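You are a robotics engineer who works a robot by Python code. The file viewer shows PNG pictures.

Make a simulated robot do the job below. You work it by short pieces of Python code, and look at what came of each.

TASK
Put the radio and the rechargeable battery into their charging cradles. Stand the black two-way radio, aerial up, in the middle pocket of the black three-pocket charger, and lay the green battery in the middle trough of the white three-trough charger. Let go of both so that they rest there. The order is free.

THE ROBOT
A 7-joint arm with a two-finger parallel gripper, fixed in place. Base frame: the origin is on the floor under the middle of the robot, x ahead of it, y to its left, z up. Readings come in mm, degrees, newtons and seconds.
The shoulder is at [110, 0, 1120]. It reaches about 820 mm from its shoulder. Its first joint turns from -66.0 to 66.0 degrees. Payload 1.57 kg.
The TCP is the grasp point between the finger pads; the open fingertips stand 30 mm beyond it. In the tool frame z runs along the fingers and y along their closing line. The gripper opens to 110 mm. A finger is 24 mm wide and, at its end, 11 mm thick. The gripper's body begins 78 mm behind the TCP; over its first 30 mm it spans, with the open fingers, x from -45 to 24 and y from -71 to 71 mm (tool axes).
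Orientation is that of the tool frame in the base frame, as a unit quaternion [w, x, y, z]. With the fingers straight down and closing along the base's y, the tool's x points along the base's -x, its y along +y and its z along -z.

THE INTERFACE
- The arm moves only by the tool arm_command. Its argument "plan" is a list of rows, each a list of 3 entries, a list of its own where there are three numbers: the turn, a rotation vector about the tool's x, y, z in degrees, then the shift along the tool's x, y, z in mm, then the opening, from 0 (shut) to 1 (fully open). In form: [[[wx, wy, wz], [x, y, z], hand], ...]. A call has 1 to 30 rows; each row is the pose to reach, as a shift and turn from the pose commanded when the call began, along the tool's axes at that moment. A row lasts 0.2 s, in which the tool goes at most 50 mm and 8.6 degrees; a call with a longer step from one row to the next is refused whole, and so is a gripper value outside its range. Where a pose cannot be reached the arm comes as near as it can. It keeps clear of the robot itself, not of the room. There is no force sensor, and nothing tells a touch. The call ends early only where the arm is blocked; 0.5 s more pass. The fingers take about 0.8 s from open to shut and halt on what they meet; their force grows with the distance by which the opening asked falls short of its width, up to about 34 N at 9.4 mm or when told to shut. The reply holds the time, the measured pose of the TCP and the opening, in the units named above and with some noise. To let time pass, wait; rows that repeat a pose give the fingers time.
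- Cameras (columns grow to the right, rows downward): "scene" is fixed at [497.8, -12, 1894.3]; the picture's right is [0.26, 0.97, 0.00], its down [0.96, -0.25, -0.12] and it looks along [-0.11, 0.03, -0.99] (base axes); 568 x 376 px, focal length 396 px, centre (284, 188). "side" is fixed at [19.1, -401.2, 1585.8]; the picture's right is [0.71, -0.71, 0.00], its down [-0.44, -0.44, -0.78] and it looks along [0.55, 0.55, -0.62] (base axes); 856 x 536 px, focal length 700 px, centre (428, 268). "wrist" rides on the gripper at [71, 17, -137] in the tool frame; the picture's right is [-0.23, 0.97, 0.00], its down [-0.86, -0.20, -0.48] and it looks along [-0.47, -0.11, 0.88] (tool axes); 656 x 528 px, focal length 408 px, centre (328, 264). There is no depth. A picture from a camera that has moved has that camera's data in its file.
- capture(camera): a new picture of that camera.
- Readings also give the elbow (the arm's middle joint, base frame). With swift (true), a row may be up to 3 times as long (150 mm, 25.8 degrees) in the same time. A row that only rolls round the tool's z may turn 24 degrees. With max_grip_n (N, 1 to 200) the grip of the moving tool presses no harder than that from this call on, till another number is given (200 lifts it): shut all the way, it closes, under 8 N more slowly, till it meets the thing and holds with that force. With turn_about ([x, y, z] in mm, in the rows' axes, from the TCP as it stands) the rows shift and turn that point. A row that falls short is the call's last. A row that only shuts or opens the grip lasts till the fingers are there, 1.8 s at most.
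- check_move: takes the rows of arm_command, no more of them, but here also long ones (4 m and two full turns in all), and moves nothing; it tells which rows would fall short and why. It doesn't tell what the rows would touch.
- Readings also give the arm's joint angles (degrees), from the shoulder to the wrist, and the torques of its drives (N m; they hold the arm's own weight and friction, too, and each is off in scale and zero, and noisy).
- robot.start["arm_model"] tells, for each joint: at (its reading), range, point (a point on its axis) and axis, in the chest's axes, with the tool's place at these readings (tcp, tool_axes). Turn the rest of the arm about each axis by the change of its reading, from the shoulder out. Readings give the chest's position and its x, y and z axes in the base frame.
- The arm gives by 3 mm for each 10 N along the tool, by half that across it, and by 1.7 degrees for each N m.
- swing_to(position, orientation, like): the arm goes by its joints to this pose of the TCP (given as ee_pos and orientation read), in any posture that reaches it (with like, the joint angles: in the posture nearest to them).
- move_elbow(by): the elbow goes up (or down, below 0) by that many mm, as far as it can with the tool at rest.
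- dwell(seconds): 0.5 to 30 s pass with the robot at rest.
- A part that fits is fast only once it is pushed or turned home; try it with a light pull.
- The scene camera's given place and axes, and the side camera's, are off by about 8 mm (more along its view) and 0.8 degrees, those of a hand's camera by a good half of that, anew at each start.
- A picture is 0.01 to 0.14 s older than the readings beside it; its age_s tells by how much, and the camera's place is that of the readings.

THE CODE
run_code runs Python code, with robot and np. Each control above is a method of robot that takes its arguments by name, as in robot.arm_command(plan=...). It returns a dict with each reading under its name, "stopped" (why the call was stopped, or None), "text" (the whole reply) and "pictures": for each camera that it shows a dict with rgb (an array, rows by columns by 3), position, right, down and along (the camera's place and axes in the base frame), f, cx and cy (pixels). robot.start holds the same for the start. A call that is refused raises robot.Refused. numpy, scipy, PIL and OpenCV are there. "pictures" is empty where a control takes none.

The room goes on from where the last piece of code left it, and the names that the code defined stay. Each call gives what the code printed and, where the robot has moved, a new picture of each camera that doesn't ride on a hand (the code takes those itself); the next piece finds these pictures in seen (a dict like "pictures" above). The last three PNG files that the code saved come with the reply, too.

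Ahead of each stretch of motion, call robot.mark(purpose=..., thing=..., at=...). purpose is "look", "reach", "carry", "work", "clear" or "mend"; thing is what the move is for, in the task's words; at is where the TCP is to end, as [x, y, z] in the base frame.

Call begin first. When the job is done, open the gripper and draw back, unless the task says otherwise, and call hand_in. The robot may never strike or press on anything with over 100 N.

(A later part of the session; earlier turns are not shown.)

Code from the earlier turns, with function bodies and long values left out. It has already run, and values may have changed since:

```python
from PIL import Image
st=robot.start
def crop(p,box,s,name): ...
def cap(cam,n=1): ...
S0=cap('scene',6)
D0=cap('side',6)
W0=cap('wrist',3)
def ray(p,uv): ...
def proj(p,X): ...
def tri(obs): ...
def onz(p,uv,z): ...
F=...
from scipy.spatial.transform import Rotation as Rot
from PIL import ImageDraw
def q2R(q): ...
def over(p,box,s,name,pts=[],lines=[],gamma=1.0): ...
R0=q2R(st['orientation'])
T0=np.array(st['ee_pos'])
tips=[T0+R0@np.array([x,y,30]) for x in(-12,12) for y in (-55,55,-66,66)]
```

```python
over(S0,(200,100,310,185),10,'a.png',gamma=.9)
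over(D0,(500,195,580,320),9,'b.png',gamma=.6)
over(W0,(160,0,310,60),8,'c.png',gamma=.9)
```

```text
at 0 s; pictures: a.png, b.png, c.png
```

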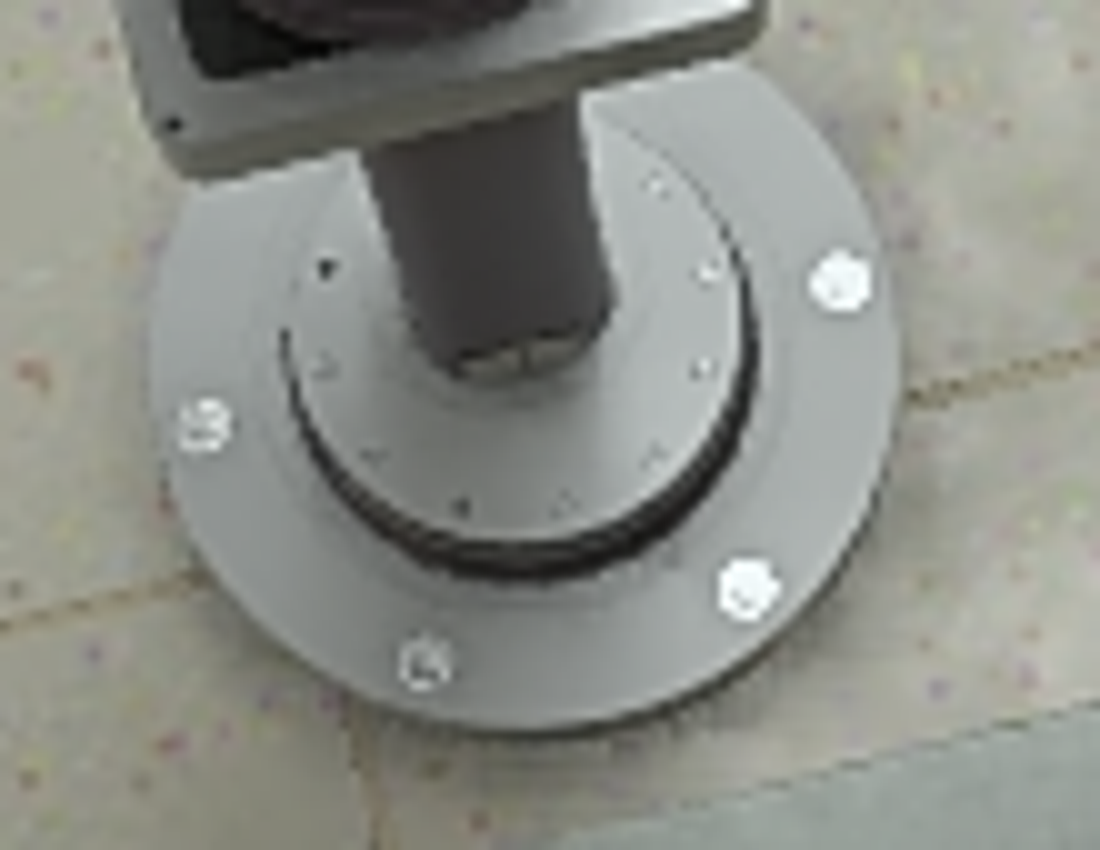

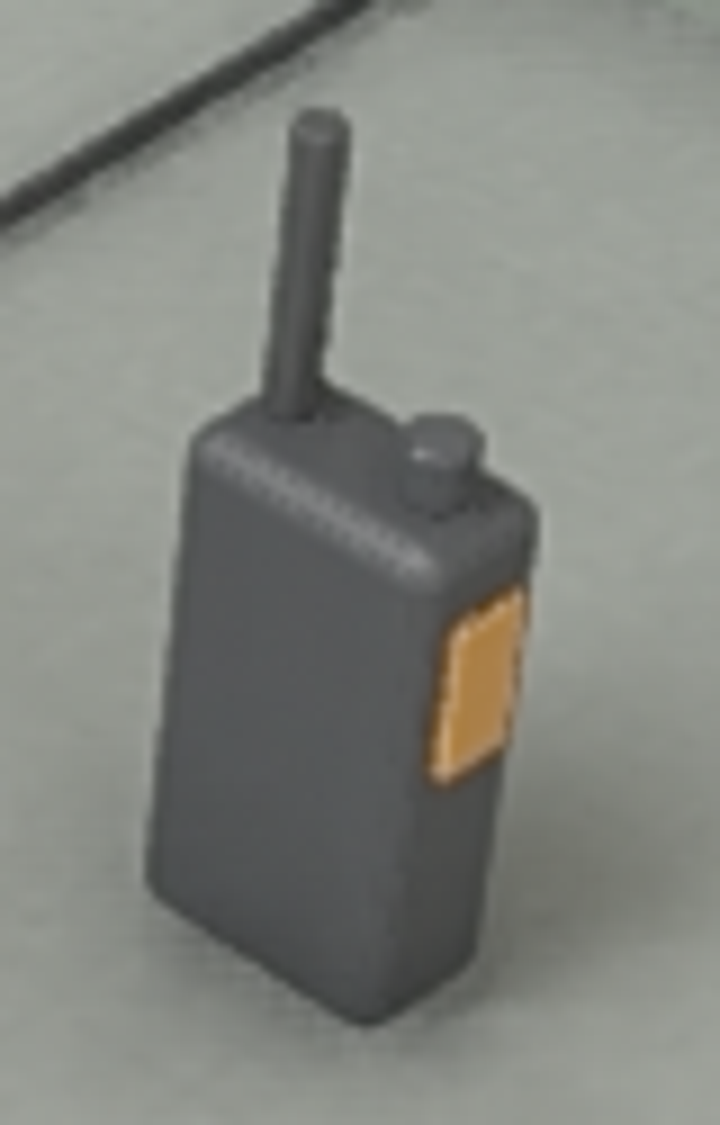

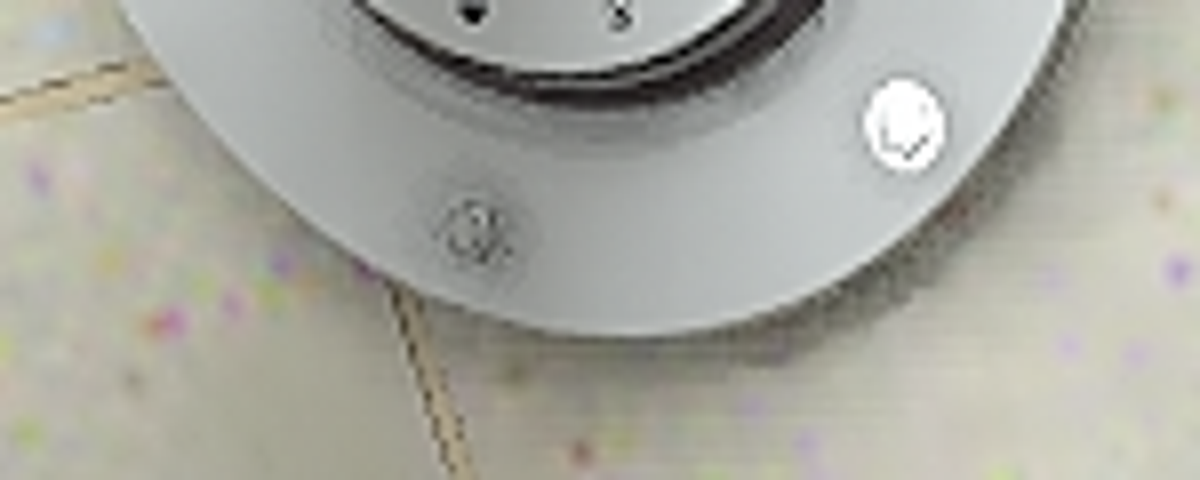

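```python
from scipy.optimize import least_squares
V={'S':S0,'D':D0,'W0':W0}
TOOL={'W0':(T0,R0)}
OBS=[] # (view, point, uv, sigma)
def add(v,box,s,d,sig=0.5):
    for k,u in d.items(): OBS.append((v,k,np.array([box[0]+u[0]/s,box[1]+u[1]/s]),sig))
for k,(a,b) in F.items():
    sg=1.0 if k.startswith('pk') else 0.5
    OBS.append(('S',k,np.array(a),sg));OBS.append(('D',k,np.array(b),sg))
add('S',(330,100),5,{'ss1':(657,399),'ss2':(778,780),'key':(1100,252),'sd1':(886,402),'sd2':(868,333)})
add('D',(100,120),4,{'ss1':(584,479),'ss2':(954,302),'key':(260,272),'sd1':(515,288),'sd2':(445,320)})
add('W0',(360,60),4,{'ss1':(962,608)})
add('W0',(260,250),5,{'bs1':(116,390),'bs2':(148,489),'l1':(296,324),'l2':(368,315),'l3':(615,266),'l4':(688,251),'l5':(943,204),'l6':(1020,187)})
add('S',(290,200),8,{'l1':(347,319),'l2':(408,304),'l3':(615,249),'l4':(675,233),'l5':(880,181),'l6':(940,164)})
add('D',(300,190),4,{'l1':(487,518),'l2':(449,488),'l3':(329,407),'l4':(291,385),'l5':(180,307),'l6':(151,287)})
add('W0',(60,230),6,{'bat':(312,218)})
add('S',(200,100),10,{'fb1':(425,663),'fb2':(748,588),'f1':(172,744),'f2':(938,688),'f3':(95,652),'f4':(481,820)})
add('W0',(160,0),8,{'fb1':(475,231),'fb2':(904,124),'f1':(168,323),'f2':(1179,270),'f3':(38,177),'f4':(582,453)})
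# tool-fixed points: (view, pose key, tool xyz, uv, sigma)
TOBS=[]
def addt(v,pk,box,s,l,sig=1.0):
    for X,u in l: TOBS.append((v,pk,np.array(X,float),np.array([box[0]+u[0]/s,box[1]+u[1]/s]),sig))
addt('W0','W0',(140,150),3,[((12,-55,30),(161,253)),((-12,-55,30),(217,382)),((12,55,30),(918,87)),((-12,55,30),(929,232))],1.5)
addt('D','W0',(130,60),6,[((12,55,30),(315,764)),((-12,55,30),(432,714))],1.0)
addt('S','W0',(300,50),9,[((-12,-55,30),(232,638))],1.5)
ZP={'f1':0,'f2':0,'f3':0,'f4':0}
SAMEZ=[['ws1','ws2','ws3','ws4','bs1','bs2','bs3','ss1','ss2'],['l1','l2','l3','l4','l5','l6']]
def corr(p,c):
    B=np.stack([p['right'],p['down'],p['along']],1)
    U,_,Vt=np.linalg.svd(B);B=U@Vt
    B2=B@Rot.from_rotvec(np.radians(c[3:6])).as_matrix()
    q=dict(p);q['position']=p['position']+B@c[:3];q['right'],q['down'],q['along']=B2.T
    return q
def BA(verbose=True):
    global C,PT,CC
    names=sorted({o[1] for o in OBS if sum(1 for x in OBS if x[1]==o[1])>=2})
    wv=[v for v in V if v[0]=='W']
    X0=[tri([(V[o[0]],o[2]) for o in OBS if o[1]==n])[0] for n in names]
    x0=np.concatenate([np.zeros(18+6*len(wv)),np.ravel(X0)])
    def un(x):
        cams={'S':corr(V['S'],x[0:6]),'D':corr(V['D'],x[6:12])}
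        for i,v in enumerate(wv): cams[v]=corr(V[v],x[12:18]+x[18+6*i:24+6*i])
        return cams,dict(zip(names,x[18+6*len(wv):].reshape(-1,3)))
    def res(x):
        cams,P=un(x);r=[]
        r+=[x[0:6]/[6,6,10,.6,.6,.6],x[6:12]/[6,6,10,.6,.6,.6],x[12:18]/[3,3,5,.4,.4,.4]]
        for i in range(len(wv)): r.append(x[18+6*i:24+6*i]/[.4,.4,.4,.08,.08,.08])
        for v,k,u,s in OBS:
            if k in P: r.append((proj(cams[v],P[k])-u)/s)
        for v,pk,X,u,s in TOBS:
            T,R=TOOL[pk]; r.append((proj(cams[v],T+R@X)-u)/s)
        for k,z in ZP.items():
            if k in P: r.append([(P[k][2]-z)/2])
        for g in SAMEZ:
            z=np.array([P[k][2] for k in g if k in P]); 
            if len(z): r.append((z-z.mean())/.4)
        return np.concatenate(r)
    s=least_squares(res,x0,loss='soft_l1',f_scale=1.5)
    C,PT=un(s.x);CC=s.x
    cov=np.linalg.inv(s.jac.T@s.jac);sd=np.sqrt(np.diag(cov))
    print('cost',s.cost,'n',len(s.fun)-len(x0))
    with np.printoptions(precision=2):
        print(s.x[:18].reshape(3,6));print(sd[:18].reshape(3,6));print(s.x[18:18+6*len(wv)].reshape(-1,6))
    for i,n in enumerate(names):
        if verbose: print(n,PT[n],sd[18+6*len(wv)+3*i:][:3],[(o[0],round(float(np.linalg.norm(proj(C[o[0]],PT[n])-o[2])),1)) for o in OBS if o[1]==n])
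    print([(v,(proj(C[v],TOOL[pk][0]+TOOL[pk][1]@X)-u).round(1).tolist()) for v,pk,X,u,s in TOBS])
BA()
```

```text
cost 13.283120175432146 n 86
[[ 5.37 -2.96 12.23  0.35  1.01 -0.15]
 [ 0.64  1.69 -2.19  0.33  0.1  -0.06]
 [ 2.83  0.1   1.95  0.11  0.12 -0.09]]
[[3.27 3.61 4.32 0.23 0.22 0.24]
 [3.36 2.71 5.11 0.21 0.23 0.22]
 [1.02 0.97 1.11 0.25 0.26 0.22]]
[[ 0.04  0.    0.01  0.    0.   -0.  ]]
aer [ 696.7   65.  1052.5] [3.2 2.3 2.5] [('S', 0.1), ('D', 0.1)]
bat [ 409.  -108.1  905.1] [2.2 2.5 2.9] [('S', 0.4), ('D', 0.1), ('W0', 0.1)]
bs1 [552.6  71.9 900.4] [2.6 1.9 2.9] [('S', 0.3), ('D', 0.3), ('W0', 0.2)]
bs2 [588.8  70.8 900.3] [2.8 2.  2.9] [('S', 0.1), ('D', 0.2), ('W0', 0.2)]
bs3 [553.4 371.  900.3] [2.7 2.5 2.9] [('S', 0.2), ('D', 0.1)]
f1 [ 130.3 -204.8   -0.1] [5.6 5.3 2. ] [('S', 0.2), ('W0', 0.1)]
f2 [196.7 157.2  -0. ] [5.1 4.9 2. ] [('S', 0.1), ('W0', 0.0)]
f3 [  77.2 -231.3    0. ] [5.7 5.4 2. ] [('S', 0.1), ('W0', 0.0)]
f4 [203.9 -71.9   0.1] [5.4 5.1 2. ] [('S', 0.1), ('W0', 0.1)]
fb1 [130.9 -77.2  39.6] [ 5.4  5.5 14.1] [('S', 0.1), ('W0', 0.1)]
fb2 [134.6  78.2  44.8] [ 5.3  4.8 15.9] [('S', 0.1), ('W0', 0.1)]
key [459.2 726.9 900.2] [3.2 5.5 3.9] [('S', 0.0), ('D', 0.0)]
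knob [ 694.8   34.2 1010.4] [3.3 2.4 2.8] [('S', 0.3), ('D', 0.2)]
l1 [535.4 126.4 910.7] [2.4 1.7 2.7] [('W0', 0.4), ('S', 0.1), ('D', 0.4)]
l2 [536.4 146.1 910.9] [2.4 1.7 2.7] [('W0', 0.2), ('S', 0.4), ('D', 0.3)]
l3 [536.2 211.5 910.8] [2.4 1.7 2.7] [('W0', 0.2), ('S', 0.2), ('D', 0.3)]
l4 [535.5 230.8 910.8] [2.4 1.7 2.7] [('W0', 0.2), ('S', 0.2), ('D', 0.3)]
l5 [536.1 296.4 910.9] [2.5 1.9 2.7] [('W0', 0.3), ('S', 0.3), ('D', 0.6)]
l6 [535.9 315.6 910.8] [2.5 2.  2.7] [('W0', 0.2), ('S', 0.3), ('D', 0.1)]
led3 [ 525.7 -113.7  919.4] [2.9 2.7 3.2] [('S', 0.2), ('D', 0.1)]
led4 [ 525.8 -103.4  919. ] [2.8 2.7 3.2] [('S', 0.1), ('D', 0.0)]
pk1 [598.7 186.3 945.4] [3.4 2.9 4. ] [('S', 0.0), ('D', 0.0)]
pk2 [554.5 188.2 942.6] [3.1 2.8 4. ] [('S', 0.3), ('D', 0.2)]
pk3 [554.5 254.  943.4] [3.1 3.  4.1] [('S', 0.1), ('D', 0.1)]
pk4 [597.4 250.4 946.1] [3.5 3.1 4.2] [('S', 0.7), ('D', 0.5)]
sd1 [504.3 569.5 941.3] [2.9 4.  3.3] [('S', 0.1), ('D', 0.1)]
sd2 [470.7 572.6 938.8] [2.8 4.1 3.3] [('S', 0.4), ('D', 0.3)]
ss1 [473.8 481.7 900.3] [2.3 3.  2.9] [('S', 0.0), ('D', 0.1), ('W0', 0.1)]
ss2 [670.6 480.5 900.3] [3.7 3.3 2.9] [('S', 0.3), ('D', 0.2)]
ws1 [ 501.3 -177.2  900.4] [2.7 3.  2.9] [('S', 0.1), ('D', 0.1)]
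ws2 [ 608.1 -178.5  900.3] [3.4 3.2 2.9] [('S', 0.2), ('D', 0.1)]
ws3 [502.1 -37.5 900.3] [2.5 2.3 2.9] [('S', 0.5), ('D', 0.3)]
ws4 [607.6 -37.9 900.4] [3.1 2.5 2.9] [('S', 0.2), ('D', 0.2)]
[('W0', [0.3, -1.3]), ('W0', [1.1, 1.4]), ('W0', [-1.4, -1.6]), ('W0', [0.1, 2.3]), ('D', [-0.3, -0.1]), ('D', [-0.1, 0.2]), ('S', [0.5, -0.4])]
at 0 s; pictures: none, as the robot has not moved
```

```python
def Rz(a): return Rot.from_euler('z',a,degrees=True).as_matrix()
def Ry(a): return Rot.from_euler('y',a,degrees=True).as_matrix()
def Rx(a): return Rot.from_euler('x',a,degrees=True).as_matrix()
RD=np.diag([-1.,1,-1])
def boxl(c,size,R=np.eye(3)):
    c=np.array(c,float);h=np.array(size)/2;L=[]
    for a in range(3):
        b,d=(a+1)%3,(a+2)%3
        for s1 in(-1,1):
            for s2 in(-1,1):
                e=np.zeros(3);e[b]=s1*h[b];e[d]=s2*h[d];f=e.copy();e[a]=-h[a];f[a]=h[a]
                L.append([c+R@e,c+R@f])
    return L
L=boxl((696,50,950),(32,54,104),Rz(-3))
over(C['D'],(500,195,580,320),8,'a.png',lines=L,gamma=.6)
over(C['S'],(295,295,350,345),16,'b.png',lines=L,gamma=.6)
cmdT=np.array([301.2,189.2,1215.3]);cmdR=RD.copy()
def row(T,R,o): return [np.degrees(Rot.from_matrix(cmdR.T@R).as_rotvec()).tolist(),(cmdR.T@(np.array(T,float)-cmdT)).tolist(),float(o)]
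for lean in (0,2,3,4,5):
    R=Rz(-3)@Ry(-lean)@Rz(-90)@RD
    T=[696-90*np.sin(np.radians(lean)),50,988]
    print(lean,R[:,2]*100,robot.check_move(plan=[row([520,150,1130],Rz(-60)@RD,.8),row([660,60,1090],Rz(-3)@Ry(-12)@Rz(-90)@RD,.8),row(T,R,.8)])['text'])
```

```text
0 [   0.    0. -100.] would fall short: row 3 (row 3: the arm is stretched; short by 23.0 mm and 3.0 degrees; no clear posture reaches the last pose from here; it does with the tool turned by [10.0, -11.0, 0.0] degrees about the base axes)
2 [  3.5  -0.2 -99.9] every row is in reach
3 [  5.2  -0.3 -99.9] every row is in reach
4 [  7.   -0.4 -99.8] every row is in reach
5 [  8.7  -0.5 -99.6] every row is in reach
at 0 s; pictures: scene, side, a.png, b.png
```

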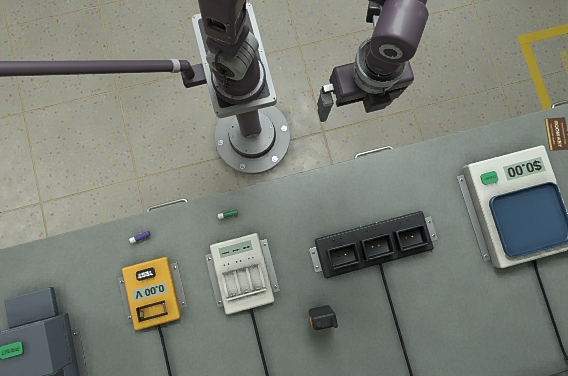

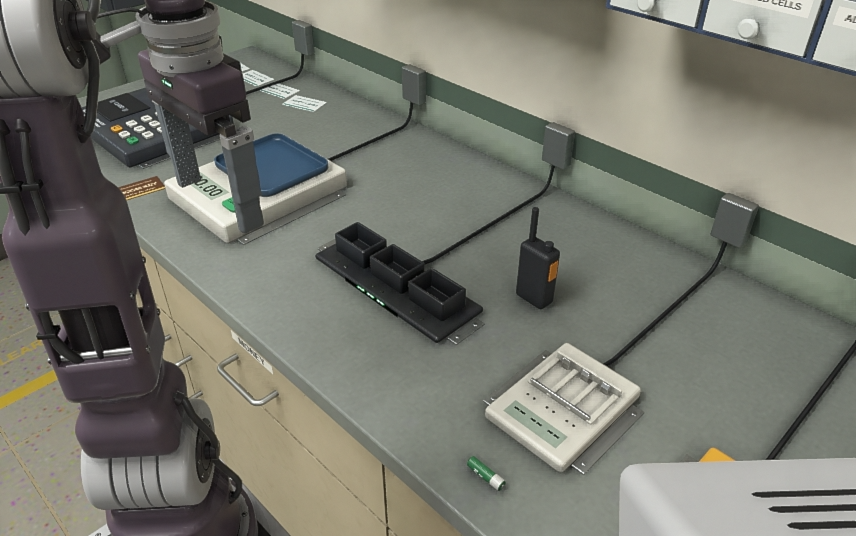

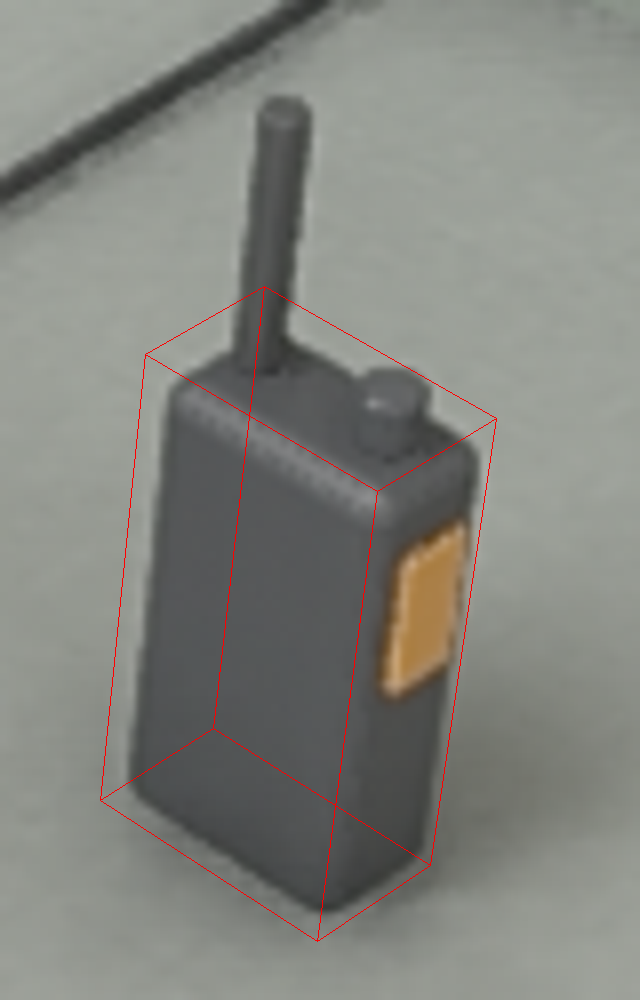

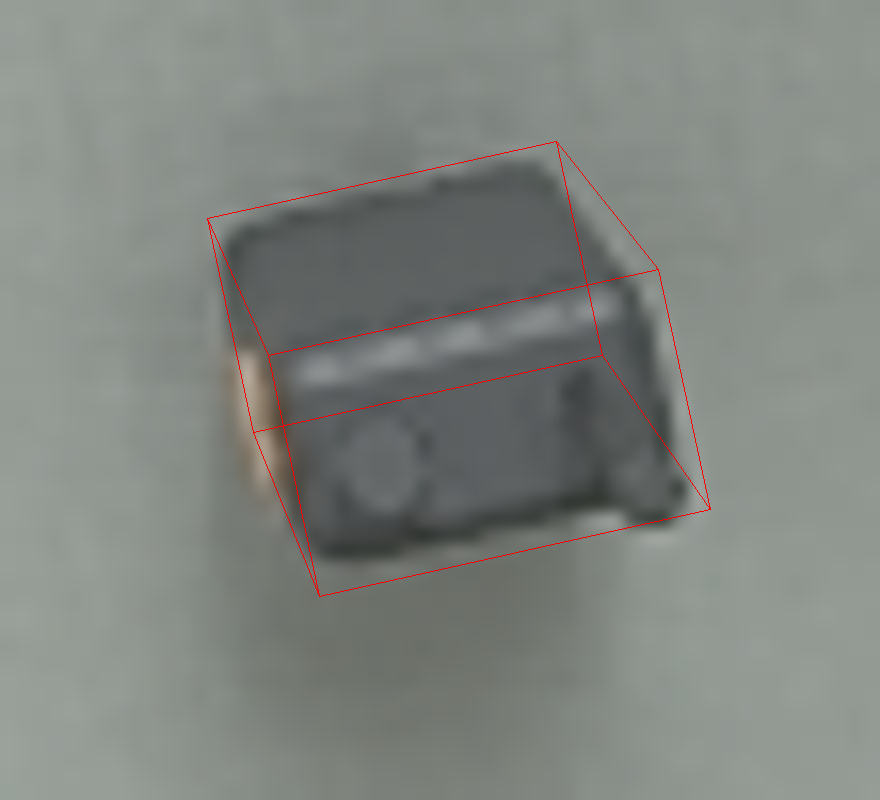

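```python
from scipy.interpolate import CubicSpline,PchipInterpolator
# nominal wrist mount from start data
Bw=np.stack([W0['right'],W0['down'],W0['along']],1)
MR=R0.T@Bw; Mt=R0.T@(st['pictures']['wrist']['position']-T0)
with np.printoptions(precision=4): print(MR.T,Mt, R0.T@np.stack([st['pictures']['wrist'][k] for k in('right','down','along')],1))
def wcam(T,R):
    B=R@MR
    return corr(dict(position=np.array(T)+R@Mt,right=B[:,0],down=B[:,1],along=B[:,2],f=W0['f'],cx=328,cy=264),CC[12:18])
def path(wps,step=38,ang=7.5,nmin=3):
    # wps: list of (T,R,open); smooth curve from the commanded pose, eased at both ends
    Ts=np.array([cmdT]+[w[0] for w in wps],float)
    rv=np.array([[0,0,0]]+[Rot.from_matrix(cmdR.T@w[1]).as_rotvec() for w in wps])
    os_=np.array([cmdO]+[w[2] for w in wps],float)
    d=np.maximum(np.maximum(np.linalg.norm(np.diff(Ts,axis=0),axis=1)/step,np.degrees(np.linalg.norm(np.diff(rv,axis=0),axis=1))/ang),1e-3)
    s=np.r_[0,np.cumsum(d)]
    f=PchipInterpolator(s,np.c_[Ts,rv,os_])
    for n in range(max(nmin,int(s[-1])),31):
        w=np.ones(n); 
        if n>=5: w[0]=.5;w[-1]=.35;w[-2]=.75
        elif n>=3: w[0]=.7;w[-1]=.5
        u=np.cumsum(w)/w.sum()*s[-1]
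        Y=f(np.r_[0,u])
        Rs=Rot.from_rotvec(Y[:,3:6])
        if np.linalg.norm(np.diff(Y[:,:3],axis=0),axis=1).max()<=min(step*1.2,49) and np.degrees((Rs[:-1].inv()*Rs[1:]).magnitude()).max()<=min(ang*1.12,8.4): break
    return [(y[:3],cmdR@Rot.from_rotvec(y[3:6]).as_matrix(),float(np.clip(y[6],0,1))) for y in Y[1:]]
cmdO=1.0
def go(poses,**kw):
    global cmdT,cmdR,cmdO,last
    r=robot.arm_command(plan=[row(*p) for p in poses],**kw)
    cmdT,cmdR,cmdO=np.array(poses[-1][0],float),poses[-1][1],poses[-1][2]
    last=r
    print(r['text']);print('stopped',r['stopped'],'err',np.array(r['ee_pos'])-cmdT,np.degrees(Rot.from_matrix(q2R(r['orientation'])@cmdR.T).as_rotvec()).round(2))
    return r
def chk(poses): print(len(poses),robot.check_move(plan=[row(*p) for p in poses])['text'])
pts={'pocket':(576,221,944),'radioT':(696,50,1000),'radioB':(696,50,898),'aer':(696,65,1052),'white':(570,-108,920),'bs1':(552,72,900),'bs3':(553,371,900)}
for T,yaw,lean in [((500,170,1130),-60,0),((530,160,1120),-60,5),((520,170,1110),-55,5),((660,60,1085),-93,12)]:
    R=Ry(-lean)@Rz(yaw)@RD
    c=wcam(T,R);print(T,yaw,{k:proj(c,v).round().tolist() for k,v in pts.items()})
```

```text
[[-0.2295  0.9732  0.0003]
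 [-0.8551 -0.2015 -0.4778]
 [-0.4649 -0.1098  0.8785]] [  71.8947   16.5441 -136.2441] [[-0.2295 -0.8551 -0.4649]
 [ 0.9732 -0.2015 -0.1098]
 [ 0.0003 -0.4778  0.8785]]
(500, 170, 1130) -60 {'pocket': [442.0, 113.0], 'radioT': [503.0, 368.0], 'radioB': [467.0, 302.0], 'aer': [540.0, 403.0], 'white': [314.0, 394.0], 'bs1': [346.0, 250.0], 'bs3': [488.0, -135.0]}
(530, 160, 1120) -60 {'pocket': [390.0, 81.0], 'radioT': [463.0, 345.0], 'radioB': [427.0, 281.0], 'aer': [499.0, 378.0], 'white': [275.0, 384.0], 'bs1': [301.0, 232.0], 'bs3': [428.0, -192.0]}
(520, 170, 1110) -55 {'pocket': [405.0, 109.0], 'radioT': [453.0, 373.0], 'radioB': [420.0, 303.0], 'aer': [489.0, 412.0], 'white': [260.0, 395.0], 'bs1': [300.0, 246.0], 'bs3': [466.0, -155.0]}
(660, 60, 1085) -93 {'pocket': [13.0, -75.0], 'radioT': [357.0, 196.0], 'radioB': [323.0, 162.0], 'aer': [380.0, 196.0], 'white': [247.0, 378.0], 'bs1': [135.0, 197.0], 'bs3': [-219.0, -467.0]}
at 0 s; pictures: none, as the robot has not moved
```

```python
def snap(name,n=6):
    p=cap('wrist',n);V[name]=p
    B=np.stack([p['right'],p['down'],p['along']],1);R=Rot.from_matrix(B@MR.T).as_matrix()
    TOOL[name]=(p['position']-R@Mt,R)
    print(name,'tool',TOOL[name][0],'vs cmd',(TOOL[name][0]-cmdT).round(2),np.degrees(Rot.from_matrix(R@cmdR.T).as_rotvec()).round(2).tolist())
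    return p
ps=path([((540,175,1118),Ry(-4)@Rz(-62)@RD,1.0)])
chk(ps)
robot.mark(purpose='reach',thing='black two-way radio',at=[691,50,987])
go(ps)
W1=snap('W1')
over(W1,(0,0,656,400),2,'w.png',gamma=.8)
```

```text
9 every row is in reach
clock: 2.4
ee_pos: [538.1, 174.6, 1120.6]
orientation: [0.028, 0.513, 0.858, 0.016]
finger_gap: 109.9
joint angles: [-33.6, 33.3, -8.6, 70.6, 3.2, 73.0, 87.6]
joint torques: [-0.61, -11.18, -0.6, -3.16, -0.54, -0.16, -0.05]
elbow: [287.0, 110.2, 1384.4]
joints allow a turn about the tool's z of: [100.0, -310.0]
chest position: [110.2, -0.3, 1119.6]
chest axes: [[1.0, 0.0, 0.0], [0.0, 1.0, 0.0], [0.0, 0.0, 1.0]]
stopped None err [-1.9 -0.4  2.6] [-0.1  0.3  0.2]
W1 tool [ 541.   175.5 1122.4] vs cmd [1.  0.5 4.4] [-0.1, 0.25, 0.26]
at 2 s; pictures: scene, side, w.png
```

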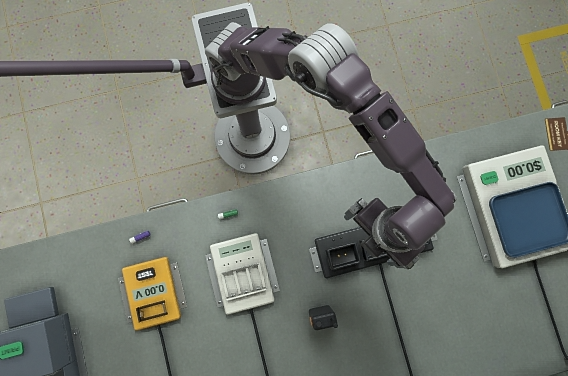

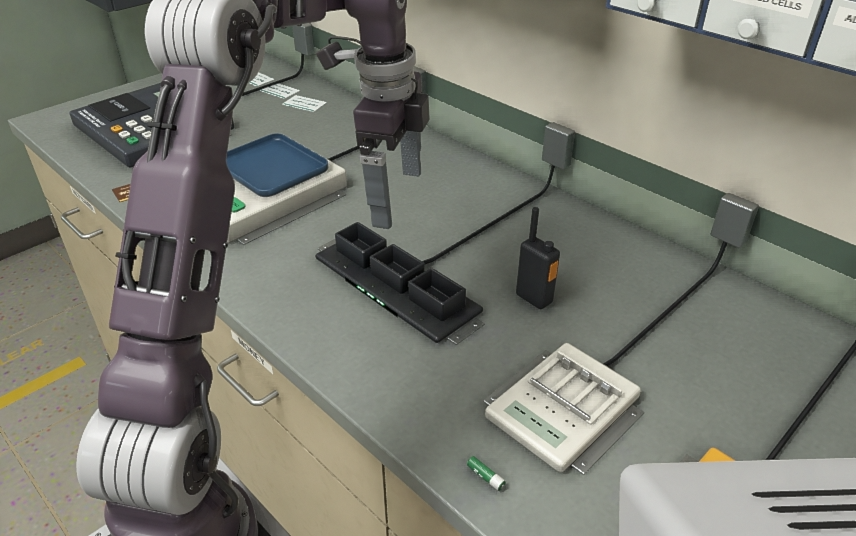

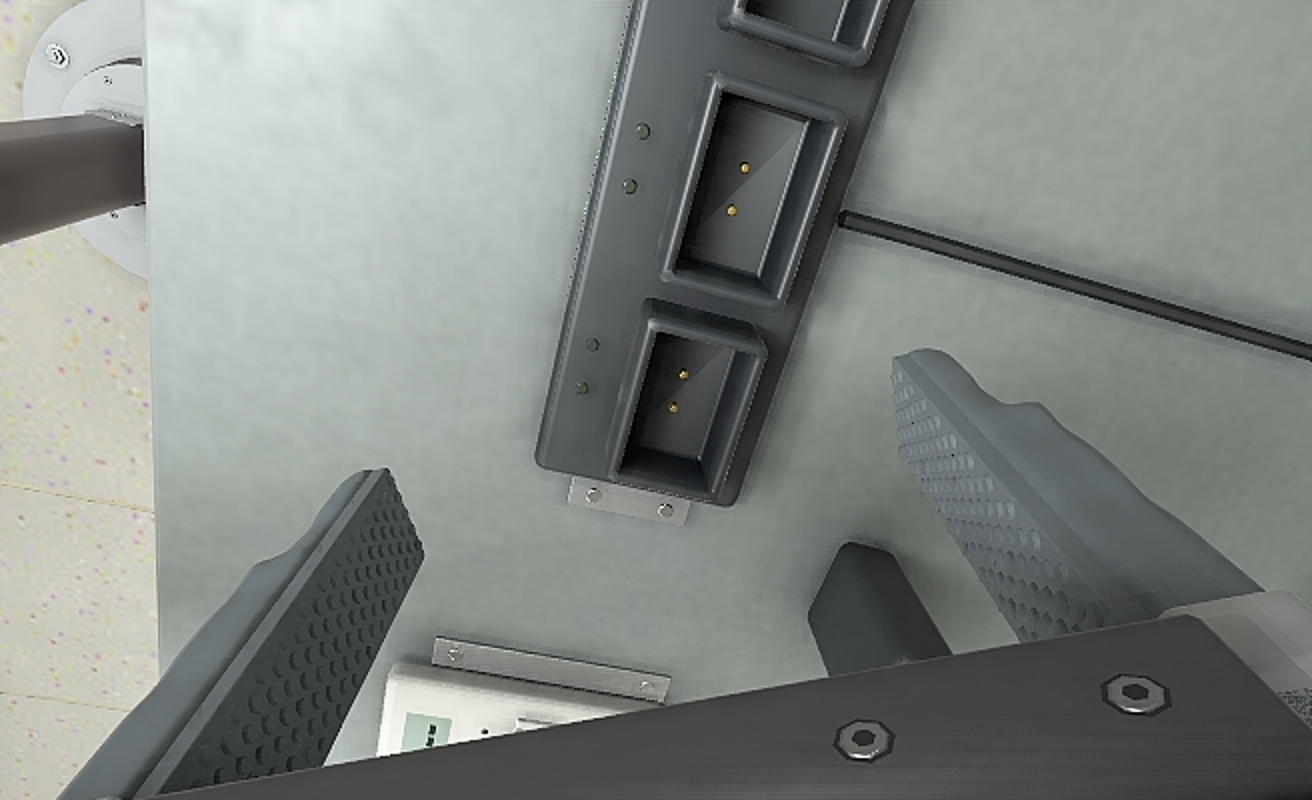

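```python
with np.printoptions(precision=4):
    for i in range(5):
        p=robot.capture(camera='wrist')['pictures']['wrist']
        print({k:v for k,v in p.items() if k!='rgb'})
    print({k:v for k,v in st['pictures']['wrist'].items() if k!='rgb'})
    print({k:v for k,v in W0.items() if k!='rgb'})
    print({k:v for k,v in W1.items() if k!='rgb'})
print(last['pictures'].keys())
for k,p in last['pictures'].items(): print(k,{a:b for a,b in p.items() if a!='rgb'})
```

```text
{'position': array([ 512.7,  246.8, 1257. ]), 'right': array([0.9639, 0.2588, 0.0626]), 'down': array([ 0.1957, -0.8478,  0.4928]), 'along': array([ 0.1806, -0.4627, -0.8679]), 'f': 407.6, 'cx': 328.0, 'cy': 264.0, 'age_s': 0.047}
{'position': array([ 512.7,  246.8, 1257. ]), 'right': array([0.9639, 0.2588, 0.0626]), 'down': array([ 0.1957, -0.8478,  0.4928]), 'along': array([ 0.1806, -0.4627, -0.8679]), 'f': 407.6, 'cx': 328.0, 'cy': 264.0, 'age_s': 0.047}
{'position': array([ 512.7,  246.8, 1257. ]), 'right': array([0.9639, 0.2588, 0.0626]), 'down': array([ 0.1957, -0.8478,  0.4928]), 'along': array([ 0.1806, -0.4627, -0.8679]), 'f': 407.6, 'cx': 328.0, 'cy': 264.0, 'age_s': 0.047}
{'position': array([ 512.7,  246.8, 1257. ]), 'right': array([0.9639, 0.2588, 0.0626]), 'down': array([ 0.1957, -0.8478,  0.4928]), 'along': array([ 0.1806, -0.4627, -0.8679]), 'f': 407.6, 'cx': 328.0, 'cy': 264.0, 'age_s': 0.047}
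{'position': array([ 512.7,  246.8, 1257. ]), 'right': array([0.9639, 0.2588, 0.0626]), 'down': array([ 0.1957, -0.8478,  0.4928]), 'along': array([ 0.1806, -0.4627, -0.8679]), 'f': 407.6, 'cx': 328.0, 'cy': 264.0, 'age_s': 0.047}
{'position': array([ 229.2,  206. , 1351.7]), 'right': array([0.2276, 0.9737, 0.0002]), 'down': array([ 0.8545, -0.1998,  0.4795]), 'along': array([ 0.4669, -0.1089, -0.8776]), 'f': 407.6, 'cx': 328.0, 'cy': 264.0, 'age_s': 0.036}
{'position': array([ 229.2,  206. , 1351.7]), 'right': array([0.2276, 0.9737, 0.0002]), 'down': array([ 0.8545, -0.1998,  0.4795]), 'along': array([ 0.4669, -0.1089, -0.8776]), 'f': 407.6, 'cx': 328.0, 'cy': 264.0, 'age_s': 0.036, 'r': {'stopped': None, 'text': 'taken', 'taken': ''}}
{'position': array([ 512.7,  246.8, 1257. ]), 'right': array([0.9639, 0.2588, 0.0626]), 'down': array([ 0.1957, -0.8478,  0.4928]), 'along': array([ 0.1806, -0.4627, -0.8679]), 'f': 407.6, 'cx': 328.0, 'cy': 264.0, 'age_s': 0.047, 'r': {'stopped': None, 'text': 'taken', 'taken': ''}}
dict_keys([])
at 2 s; pictures: none, as the robot has not moved
```

```python
S1=seen['scene'];D1=seen['side']
over(W1,(280,20,440,170),8,'a.png',gamma=.7)
over(W1,(180,150,490,390),4,'b.png',gamma=.8)
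over(D1,(330,60,450,240),6,'c.png',gamma=.8,pts=[np.array(last['ee_pos'])+q2R(last['orientation'])@np.array([x,y,30]) for x in(-12,12) for y in (-55,55)])
```

```text
at 2 s; pictures: a.png, b.png, c.png
```

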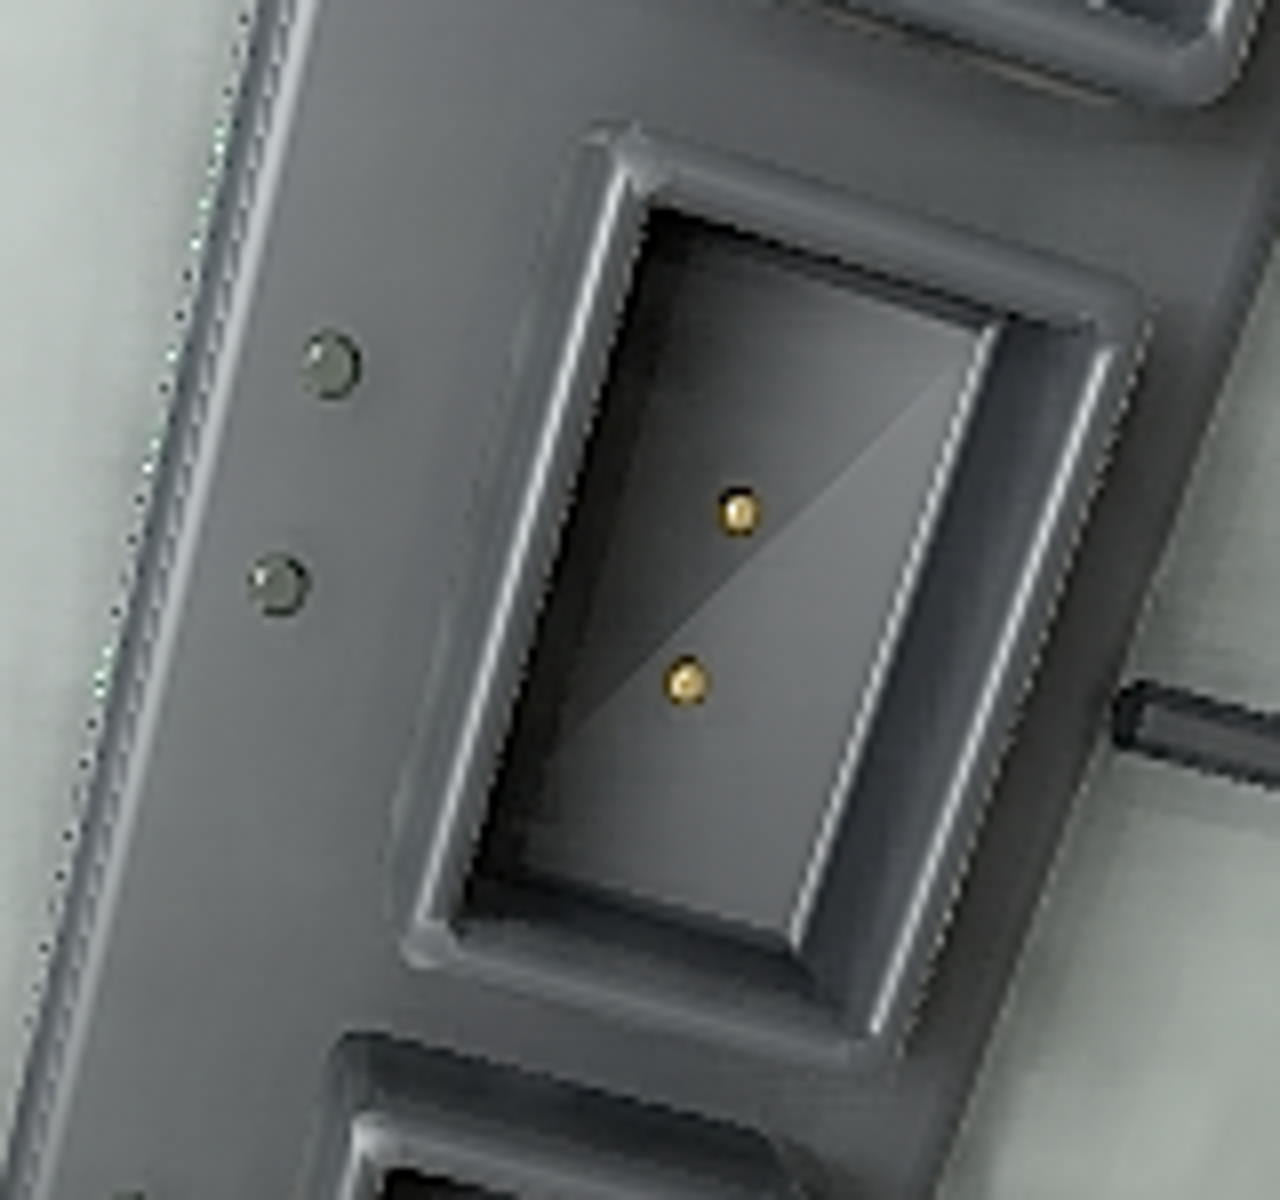

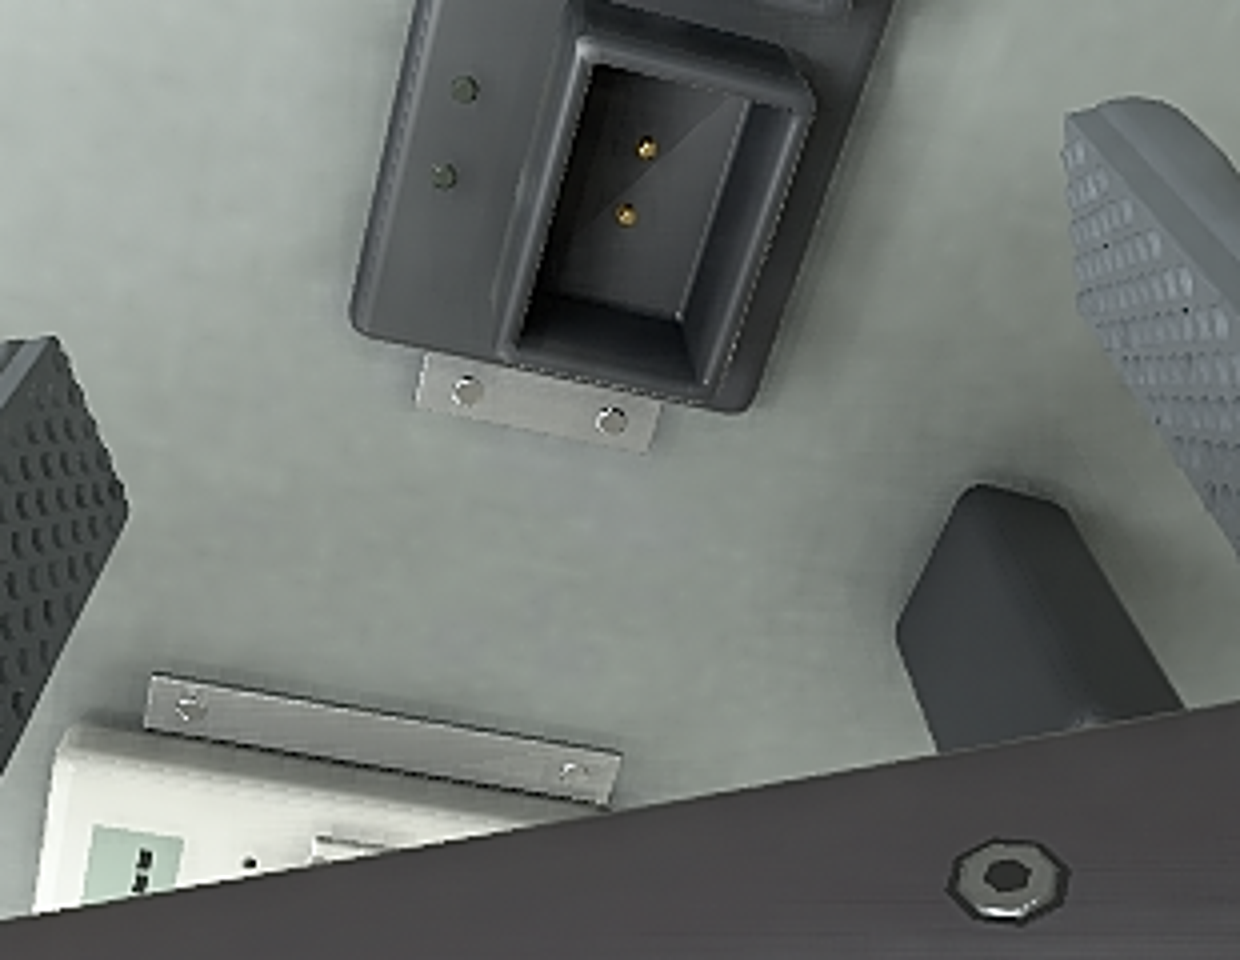

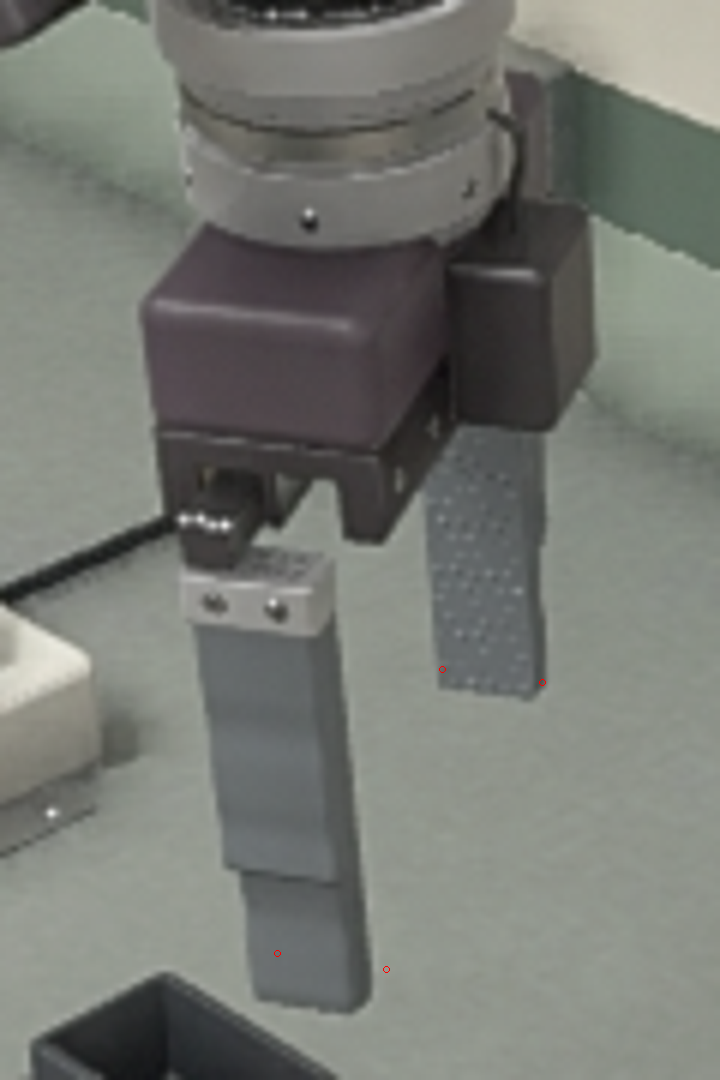

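```python
add('W1',(280,20),8,{'l4':(332,366),'l3':(278,585),'pin4':(739,512),'pin3':(686,683)},.4)
add('W1',(180,150),4,{'l2':(464,90),'l1':(443,176),'pin2':(646,149),'pin1':(626,215),'bs1':(468,390),'bs2':(612,421),'ws3':(191,707),'ws4':(574,772),'led6':(250,862)},.4)
add('S',(290,200),8,{'pin1':(392,449),'pin2':(443,435),'pin3':(660,374),'pin4':(710,362)})
add('S',(190,190),9,{'led6':(566,607)});add('D',(440,320),5,{'led6':(438,371)})
SAMEZ.append(['pin1','pin2','pin3','pin4']);SAMEZ.append(['led3','led4','led6'])
TOOL['W1']=(np.array([539.3,175.3,1120.8]),TOOL['W1'][1])
addt('D','W1',(330,60),6,[((12,55,30),(439,686)),((-12,55,30),(535,699))],1.0)
import inspect
PV=[1.0,1.0,1.0,.12,.12,.12]
def BA(verbose=True):
    global C,PT,CC
    names=sorted({o[1] for o in OBS if sum(1 for x in OBS if x[1]==o[1])>=2})
    wv=[v for v in V if v[0]=='W']
    X0=[tri([(V[o[0]],o[2]) for o in OBS if o[1]==n])[0] for n in names]
    x0=np.concatenate([np.zeros(18+6*len(wv)),np.ravel(X0)])
    def un(x):
        cams={'S':corr(V['S'],x[0:6]),'D':corr(V['D'],x[6:12])};tl={}
        for i,v in enumerate(wv):
            e=x[18+6*i:24+6*i];T=TOOL[v][0]+e[:3];R=Rot.from_rotvec(np.radians(e[3:])).as_matrix()@TOOL[v][1];tl[v]=(T,R);B=R@MR
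            cams[v]=corr(dict(V[v],position=T+R@Mt,right=B[:,0],down=B[:,1],along=B[:,2]),x[12:18])
        return cams,dict(zip(names,x[18+6*len(wv):].reshape(-1,3))),tl
    def res(x):
        cams,P,tl=un(x);r=[]
        r+=[x[0:6]/[6,6,10,.6,.6,.6],x[6:12]/[6,6,10,.6,.6,.6],x[12:18]/[3,3,5,.4,.4,.4]]
        for i in range(len(wv)): r.append(x[18+6*i:24+6*i]/PV)
        for v,k,u,s in OBS:
            if k in P: r.append((proj(cams[v],P[k])-u)/s)
        for v,pk,X,u,s in TOBS:
            T,R=tl[pk]; r.append((proj(cams[v],T+R@X)-u)/s)
        for k,z in ZP.items():
            if k in P: r.append([(P[k][2]-z)/2])
        for g in SAMEZ:
            z=np.array([P[k][2] for k in g if k in P]); 
            if len(z): r.append((z-z.mean())/.4)
        return np.concatenate(r)
    s=least_squares(res,x0,loss='soft_l1',f_scale=1.5)
    global TL
    C,PT,TL=un(s.x);CC=s.x
    cov=np.linalg.inv(s.jac.T@s.jac);sd=np.sqrt(np.diag(cov))
    print('cost',s.cost,'n',len(s.fun)-len(x0))
    with np.printoptions(precision=2):
        print(s.x[:18].reshape(3,6));print(sd[:18].reshape(3,6));print(s.x[18:18+6*len(wv)].reshape(-1,6))
    for i,n in enumerate(names):
        if verbose is True or (verbose and n.startswith(verbose)): print(n,PT[n],sd[18+6*len(wv)+3*i:][:3],[(o[0],round(float(np.linalg.norm(proj(C[o[0]],PT[n])-o[2])),1)) for o in OBS if o[1]==n])
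    print([(v,(proj(C[v],TL[pk][0]+TL[pk][1]@X)-u).round(1).tolist()) for v,pk,X,u,s in TOBS])
BA()
for z in (940,944,948):
    print(z,[onz(C['W1'],(280+u/8,20+v/8),z)[:2] for u,v in [(652,205),(1095,335),(865,1035),(455,922)]])
print('floor',[onz(C['W1'],(280+u/8,20+v/8),PT['pin3'][2]-1)[:2] for u,v in [(995,328),(795,950)]])
```

```text
cost 19.873756214019416 n 120
[[ 6.82 -3.9  11.97  0.27  0.87 -0.26]
 [ 0.43  1.11 -2.97  0.33  0.13 -0.19]
 [ 3.42 -0.12  2.34  0.05 -0.05 -0.12]]
[[2.9  3.16 3.25 0.19 0.18 0.21]
 [3.28 2.68 3.74 0.18 0.2  0.17]
 [0.76 0.81 0.94 0.2  0.19 0.2 ]]
[[ 0.03 -0.07  0.43 -0.   -0.04  0.05]
 [ 0.05 -0.06 -0.33  0.04  0.04 -0.06]]
aer [ 696.6   64.8 1053.9] [1.9 1.7 2.1] [('S', 0.0), ('D', 0.0)]
bat [ 409.4 -108.9  906.4] [1.5 1.7 2. ] [('S', 0.2), ('D', 0.1), ('W0', 0.1)]
bs1 [552.9  70.8 901.9] [1.3 1.2 2. ] [('S', 0.2), ('D', 0.7), ('W0', 0.2), ('W1', 0.3)]
bs2 [589.2  70.2 901.8] [1.3 1.3 2. ] [('S', 0.1), ('D', 0.1), ('W0', 0.6), ('W1', 0.2)]
bs3 [552.8 369.5 901.9] [1.7 1.9 2. ] [('S', 0.2), ('D', 0.2)]
f1 [ 131.6 -208.7   -0.1] [4.1 4.2 2. ] [('S', 0.2), ('W0', 0.1)]
f2 [198.  153.5   0. ] [3.9 3.8 2. ] [('S', 0.1), ('W0', 0.0)]
f3 [  78.5 -235.4    0. ] [4.2 4.3 2. ] [('S', 0.1), ('W0', 0.1)]
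f4 [205.2 -75.7   0.1] [4.  3.9 2. ] [('S', 0.1), ('W0', 0.1)]
fb1 [132.2 -80.9  39.8] [ 4.1  4.6 14.1] [('S', 0.1), ('W0', 0.1)]
fb2 [135.9  74.7  45.7] [ 4.1  3.9 15.8] [('S', 0.1), ('W0', 0.0)]
key [458.  724.  901.5] [2.6 4.1 3.1] [('S', 0.1), ('D', 0.1)]
knob [ 694.8   34.  1011.9] [2.  1.7 2.2] [('S', 0.4), ('D', 0.3)]
l1 [535.1 125.6 912.3] [1.2 1.1 1.8] [('W0', 0.4), ('S', 0.1), ('D', 0.5), ('W1', 0.1)]
l2 [535.4 145.3 912.6] [1.2 1.1 1.8] [('W0', 0.5), ('S', 0.4), ('D', 0.5), ('W1', 0.4)]
l3 [535.4 210.2 912.4] [1.2 1.1 1.8] [('W0', 0.4), ('S', 0.1), ('D', 0.4), ('W1', 0.2)]
l4 [535.5 230.  912.3] [1.2 1.2 1.8] [('W0', 0.2), ('S', 0.2), ('D', 0.4), ('W1', 0.1)]
l5 [535.5 295.1 912.4] [1.4 1.4 1.9] [('W0', 0.3), ('S', 0.3), ('D', 0.5)]
l6 [535.3 314.2 912.3] [1.4 1.4 1.9] [('W0', 0.3), ('S', 0.3), ('D', 0.1)]
led3 [ 526.7 -114.   919.9] [1.7 1.8 2. ] [('S', 0.3), ('D', 0.2)]
led4 [ 526.5 -103.8  919.8] [1.6 1.8 2. ] [('S', 0.1), ('D', 0.1)]
led6 [526.2 -73.4 919.7] [1.4 1.6 2. ] [('W1', 0.2), ('S', 0.2), ('D', 0.3)]
pin1 [575.6 127.8 916.3] [1.3 1.3 2.6] [('W1', 0.0), ('S', 0.2)]
pin2 [575.8 143.4 916.4] [1.3 1.3 2.6] [('W1', 0.0), ('S', 0.1)]
pin3 [575.9 212.  916.4] [1.3 1.2 2.6] [('W1', 0.1), ('S', 0.3)]
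pin4 [576.1 228.  916.4] [1.3 1.2 2.6] [('W1', 0.1), ('S', 0.3)]
pk1 [598.5 185.5 946.8] [2.5 2.5 3.6] [('S', 0.1), ('D', 0.0)]
pk2 [554.3 187.4 943.9] [2.4 2.6 3.6] [('S', 0.3), ('D', 0.2)]
pk3 [554.1 253.1 944.7] [2.4 2.8 3.6] [('S', 0.1), ('D', 0.1)]
pk4 [597.  249.5 947.4] [2.6 2.9 3.7] [('S', 0.7), ('D', 0.5)]
sd1 [503.3 567.4 942.6] [2.2 3.  2.6] [('S', 0.1), ('D', 0.1)]
sd2 [469.8 570.5 940.1] [2.1 3.1 2.6] [('S', 0.4), ('D', 0.2)]
ss1 [473.1 479.5 901.9] [1.7 2.2 2. ] [('S', 0.1), ('D', 0.2), ('W0', 0.1)]
ss2 [669.6 478.9 901.9] [2.3 2.3 2. ] [('S', 0.3), ('D', 0.3)]
ws1 [ 501.8 -177.8  901.9] [1.7 2.  2. ] [('S', 0.0), ('D', 0.0)]
ws2 [ 608.7 -179.   901.9] [2.  2.1 2. ] [('S', 0.2), ('D', 0.1)]
ws3 [502.5 -38.6 901.9] [1.4 1.6 2. ] [('S', 0.4), ('D', 0.6), ('W1', 0.2)]
ws4 [608.2 -38.7 902. ] [1.5 1.6 2. ] [('S', 0.2), ('D', 0.3), ('W1', 0.2)]
[('W0', [0.1, -1.3]), ('W0', [1.0, 1.5]), ('W0', [-1.0, -1.7]), ('W0', [0.5, 2.3]), ('D', [-0.1, -0.3]), ('D', [-0.0, -0.0]), ('S', [0.8, -0.4]), ('D', [-0.6, 0.4]), ('D', [0.0, 0.4])]
940 [array([557.1, 250.3]), array([597.8, 250.8]), array([598.1, 188.4]), array([556.9, 188.8])]
944 [array([556.6, 250.3]), array([596.7, 250.8]), array([597.1, 189.1]), array([556.4, 189.5])]
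948 [array([556.1, 250.2]), array([595.6, 250.7]), array([596. , 189.9]), array([555.8, 190.3])]
floor [array([594.9, 249.3]), array([594.8, 190.2])]
at 2 s; pictures: none, as the robot has not moved
```

```python
def RG(yaw,lean): return Rz(yaw)@Ry(-lean)@Rz(-90)@RD
def snap(name):
    p=cap('wrist',1);V[name]=p
    B=np.stack([p['right'],p['down'],p['along']],1);R=Rot.from_matrix(B@MR.T).as_matrix()
    Tc=p['position']-R@np.array([71,17,-137.]);Tr=np.array(last['ee_pos'])
    TOOL[name]=((Tc+Tr)/2,R)
    print(name,'tool by cam',Tc,'by reading',Tr,'cmd',cmdT,np.degrees(Rot.from_matrix(R@cmdR.T).as_rotvec()).round(2).tolist())
    return p
ps=path([((672,52,1088),RG(-3,12),0.9)])
chk(ps)
for T,R,o in ps: print(T,T+R@[0,o*55+5,30],T+R@[0,-o*55-5,30])
robot.mark(purpose='reach',thing='black two-way radio',at=[691,50,988])
go(ps)
W2=snap('W2')
L=boxl((695.7,49.5,950.5),(30,52,101),Rz(-3))
over(dict(wcam(*TOOL['W2']),rgb=W2['rgb']),(0,0,656,400),2,'w.png',gamma=.8,lines=L)
```

```text
6 every row is in reach
[ 554.3  161.6 1114.7] [ 610.7  186.5 1089.5] [ 503.1  136.9 1080.2]
[ 583.   134.9 1108.2] [ 641.5  152.9 1084.9] [ 531.5  117.1 1071.9]
[ 611.7  108.2 1101.7] [ 671.4  119.3 1080.2] [ 560.8   97.2 1063.8]
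[ 640.4   81.4 1095.2] [ 700.5   85.7 1075.4] [ 590.9   77.  1055.9]
[ 662.    61.4 1090.3] [ 721.7   60.6 1071.7] [ 614.1   61.7 1050. ]
[ 672.   52. 1088.] [ 731.5   48.9 1070. ] [ 625.    54.5 1047.3]
clock: 4.1
ee_pos: [668.9, 53.8, 1088.5]
orientation: [0.074, 0.722, 0.684, 0.071]
finger_gap: 99.1
joint angles: [-16.2, 49.1, -13.0, 48.3, 7.9, 71.7, 99.9]
joint torques: [-0.65, -13.45, -0.96, -3.55, -0.55, -0.27, 0.02]
elbow: [374.6, 68.7, 1320.3]
joints allow a turn about the tool's z of: [80.0, -300.0]
chest position: [110.2, -0.3, 1119.6]
chest axes: [[1.0, 0.0, 0.0], [0.0, 1.0, 0.0], [0.0, 0.0, 1.0]]
stopped None err [-3.1  1.8  0.5] [ 0.1  0.2 -0.1]
W2 tool by cam [ 669.2   54.9 1088.6] by reading [ 668.9   53.8 1088.5] cmd [ 672.   52. 1088.] [0.02, 0.24, 0.04]
at 4 s; pictures: scene, side, w.png
```

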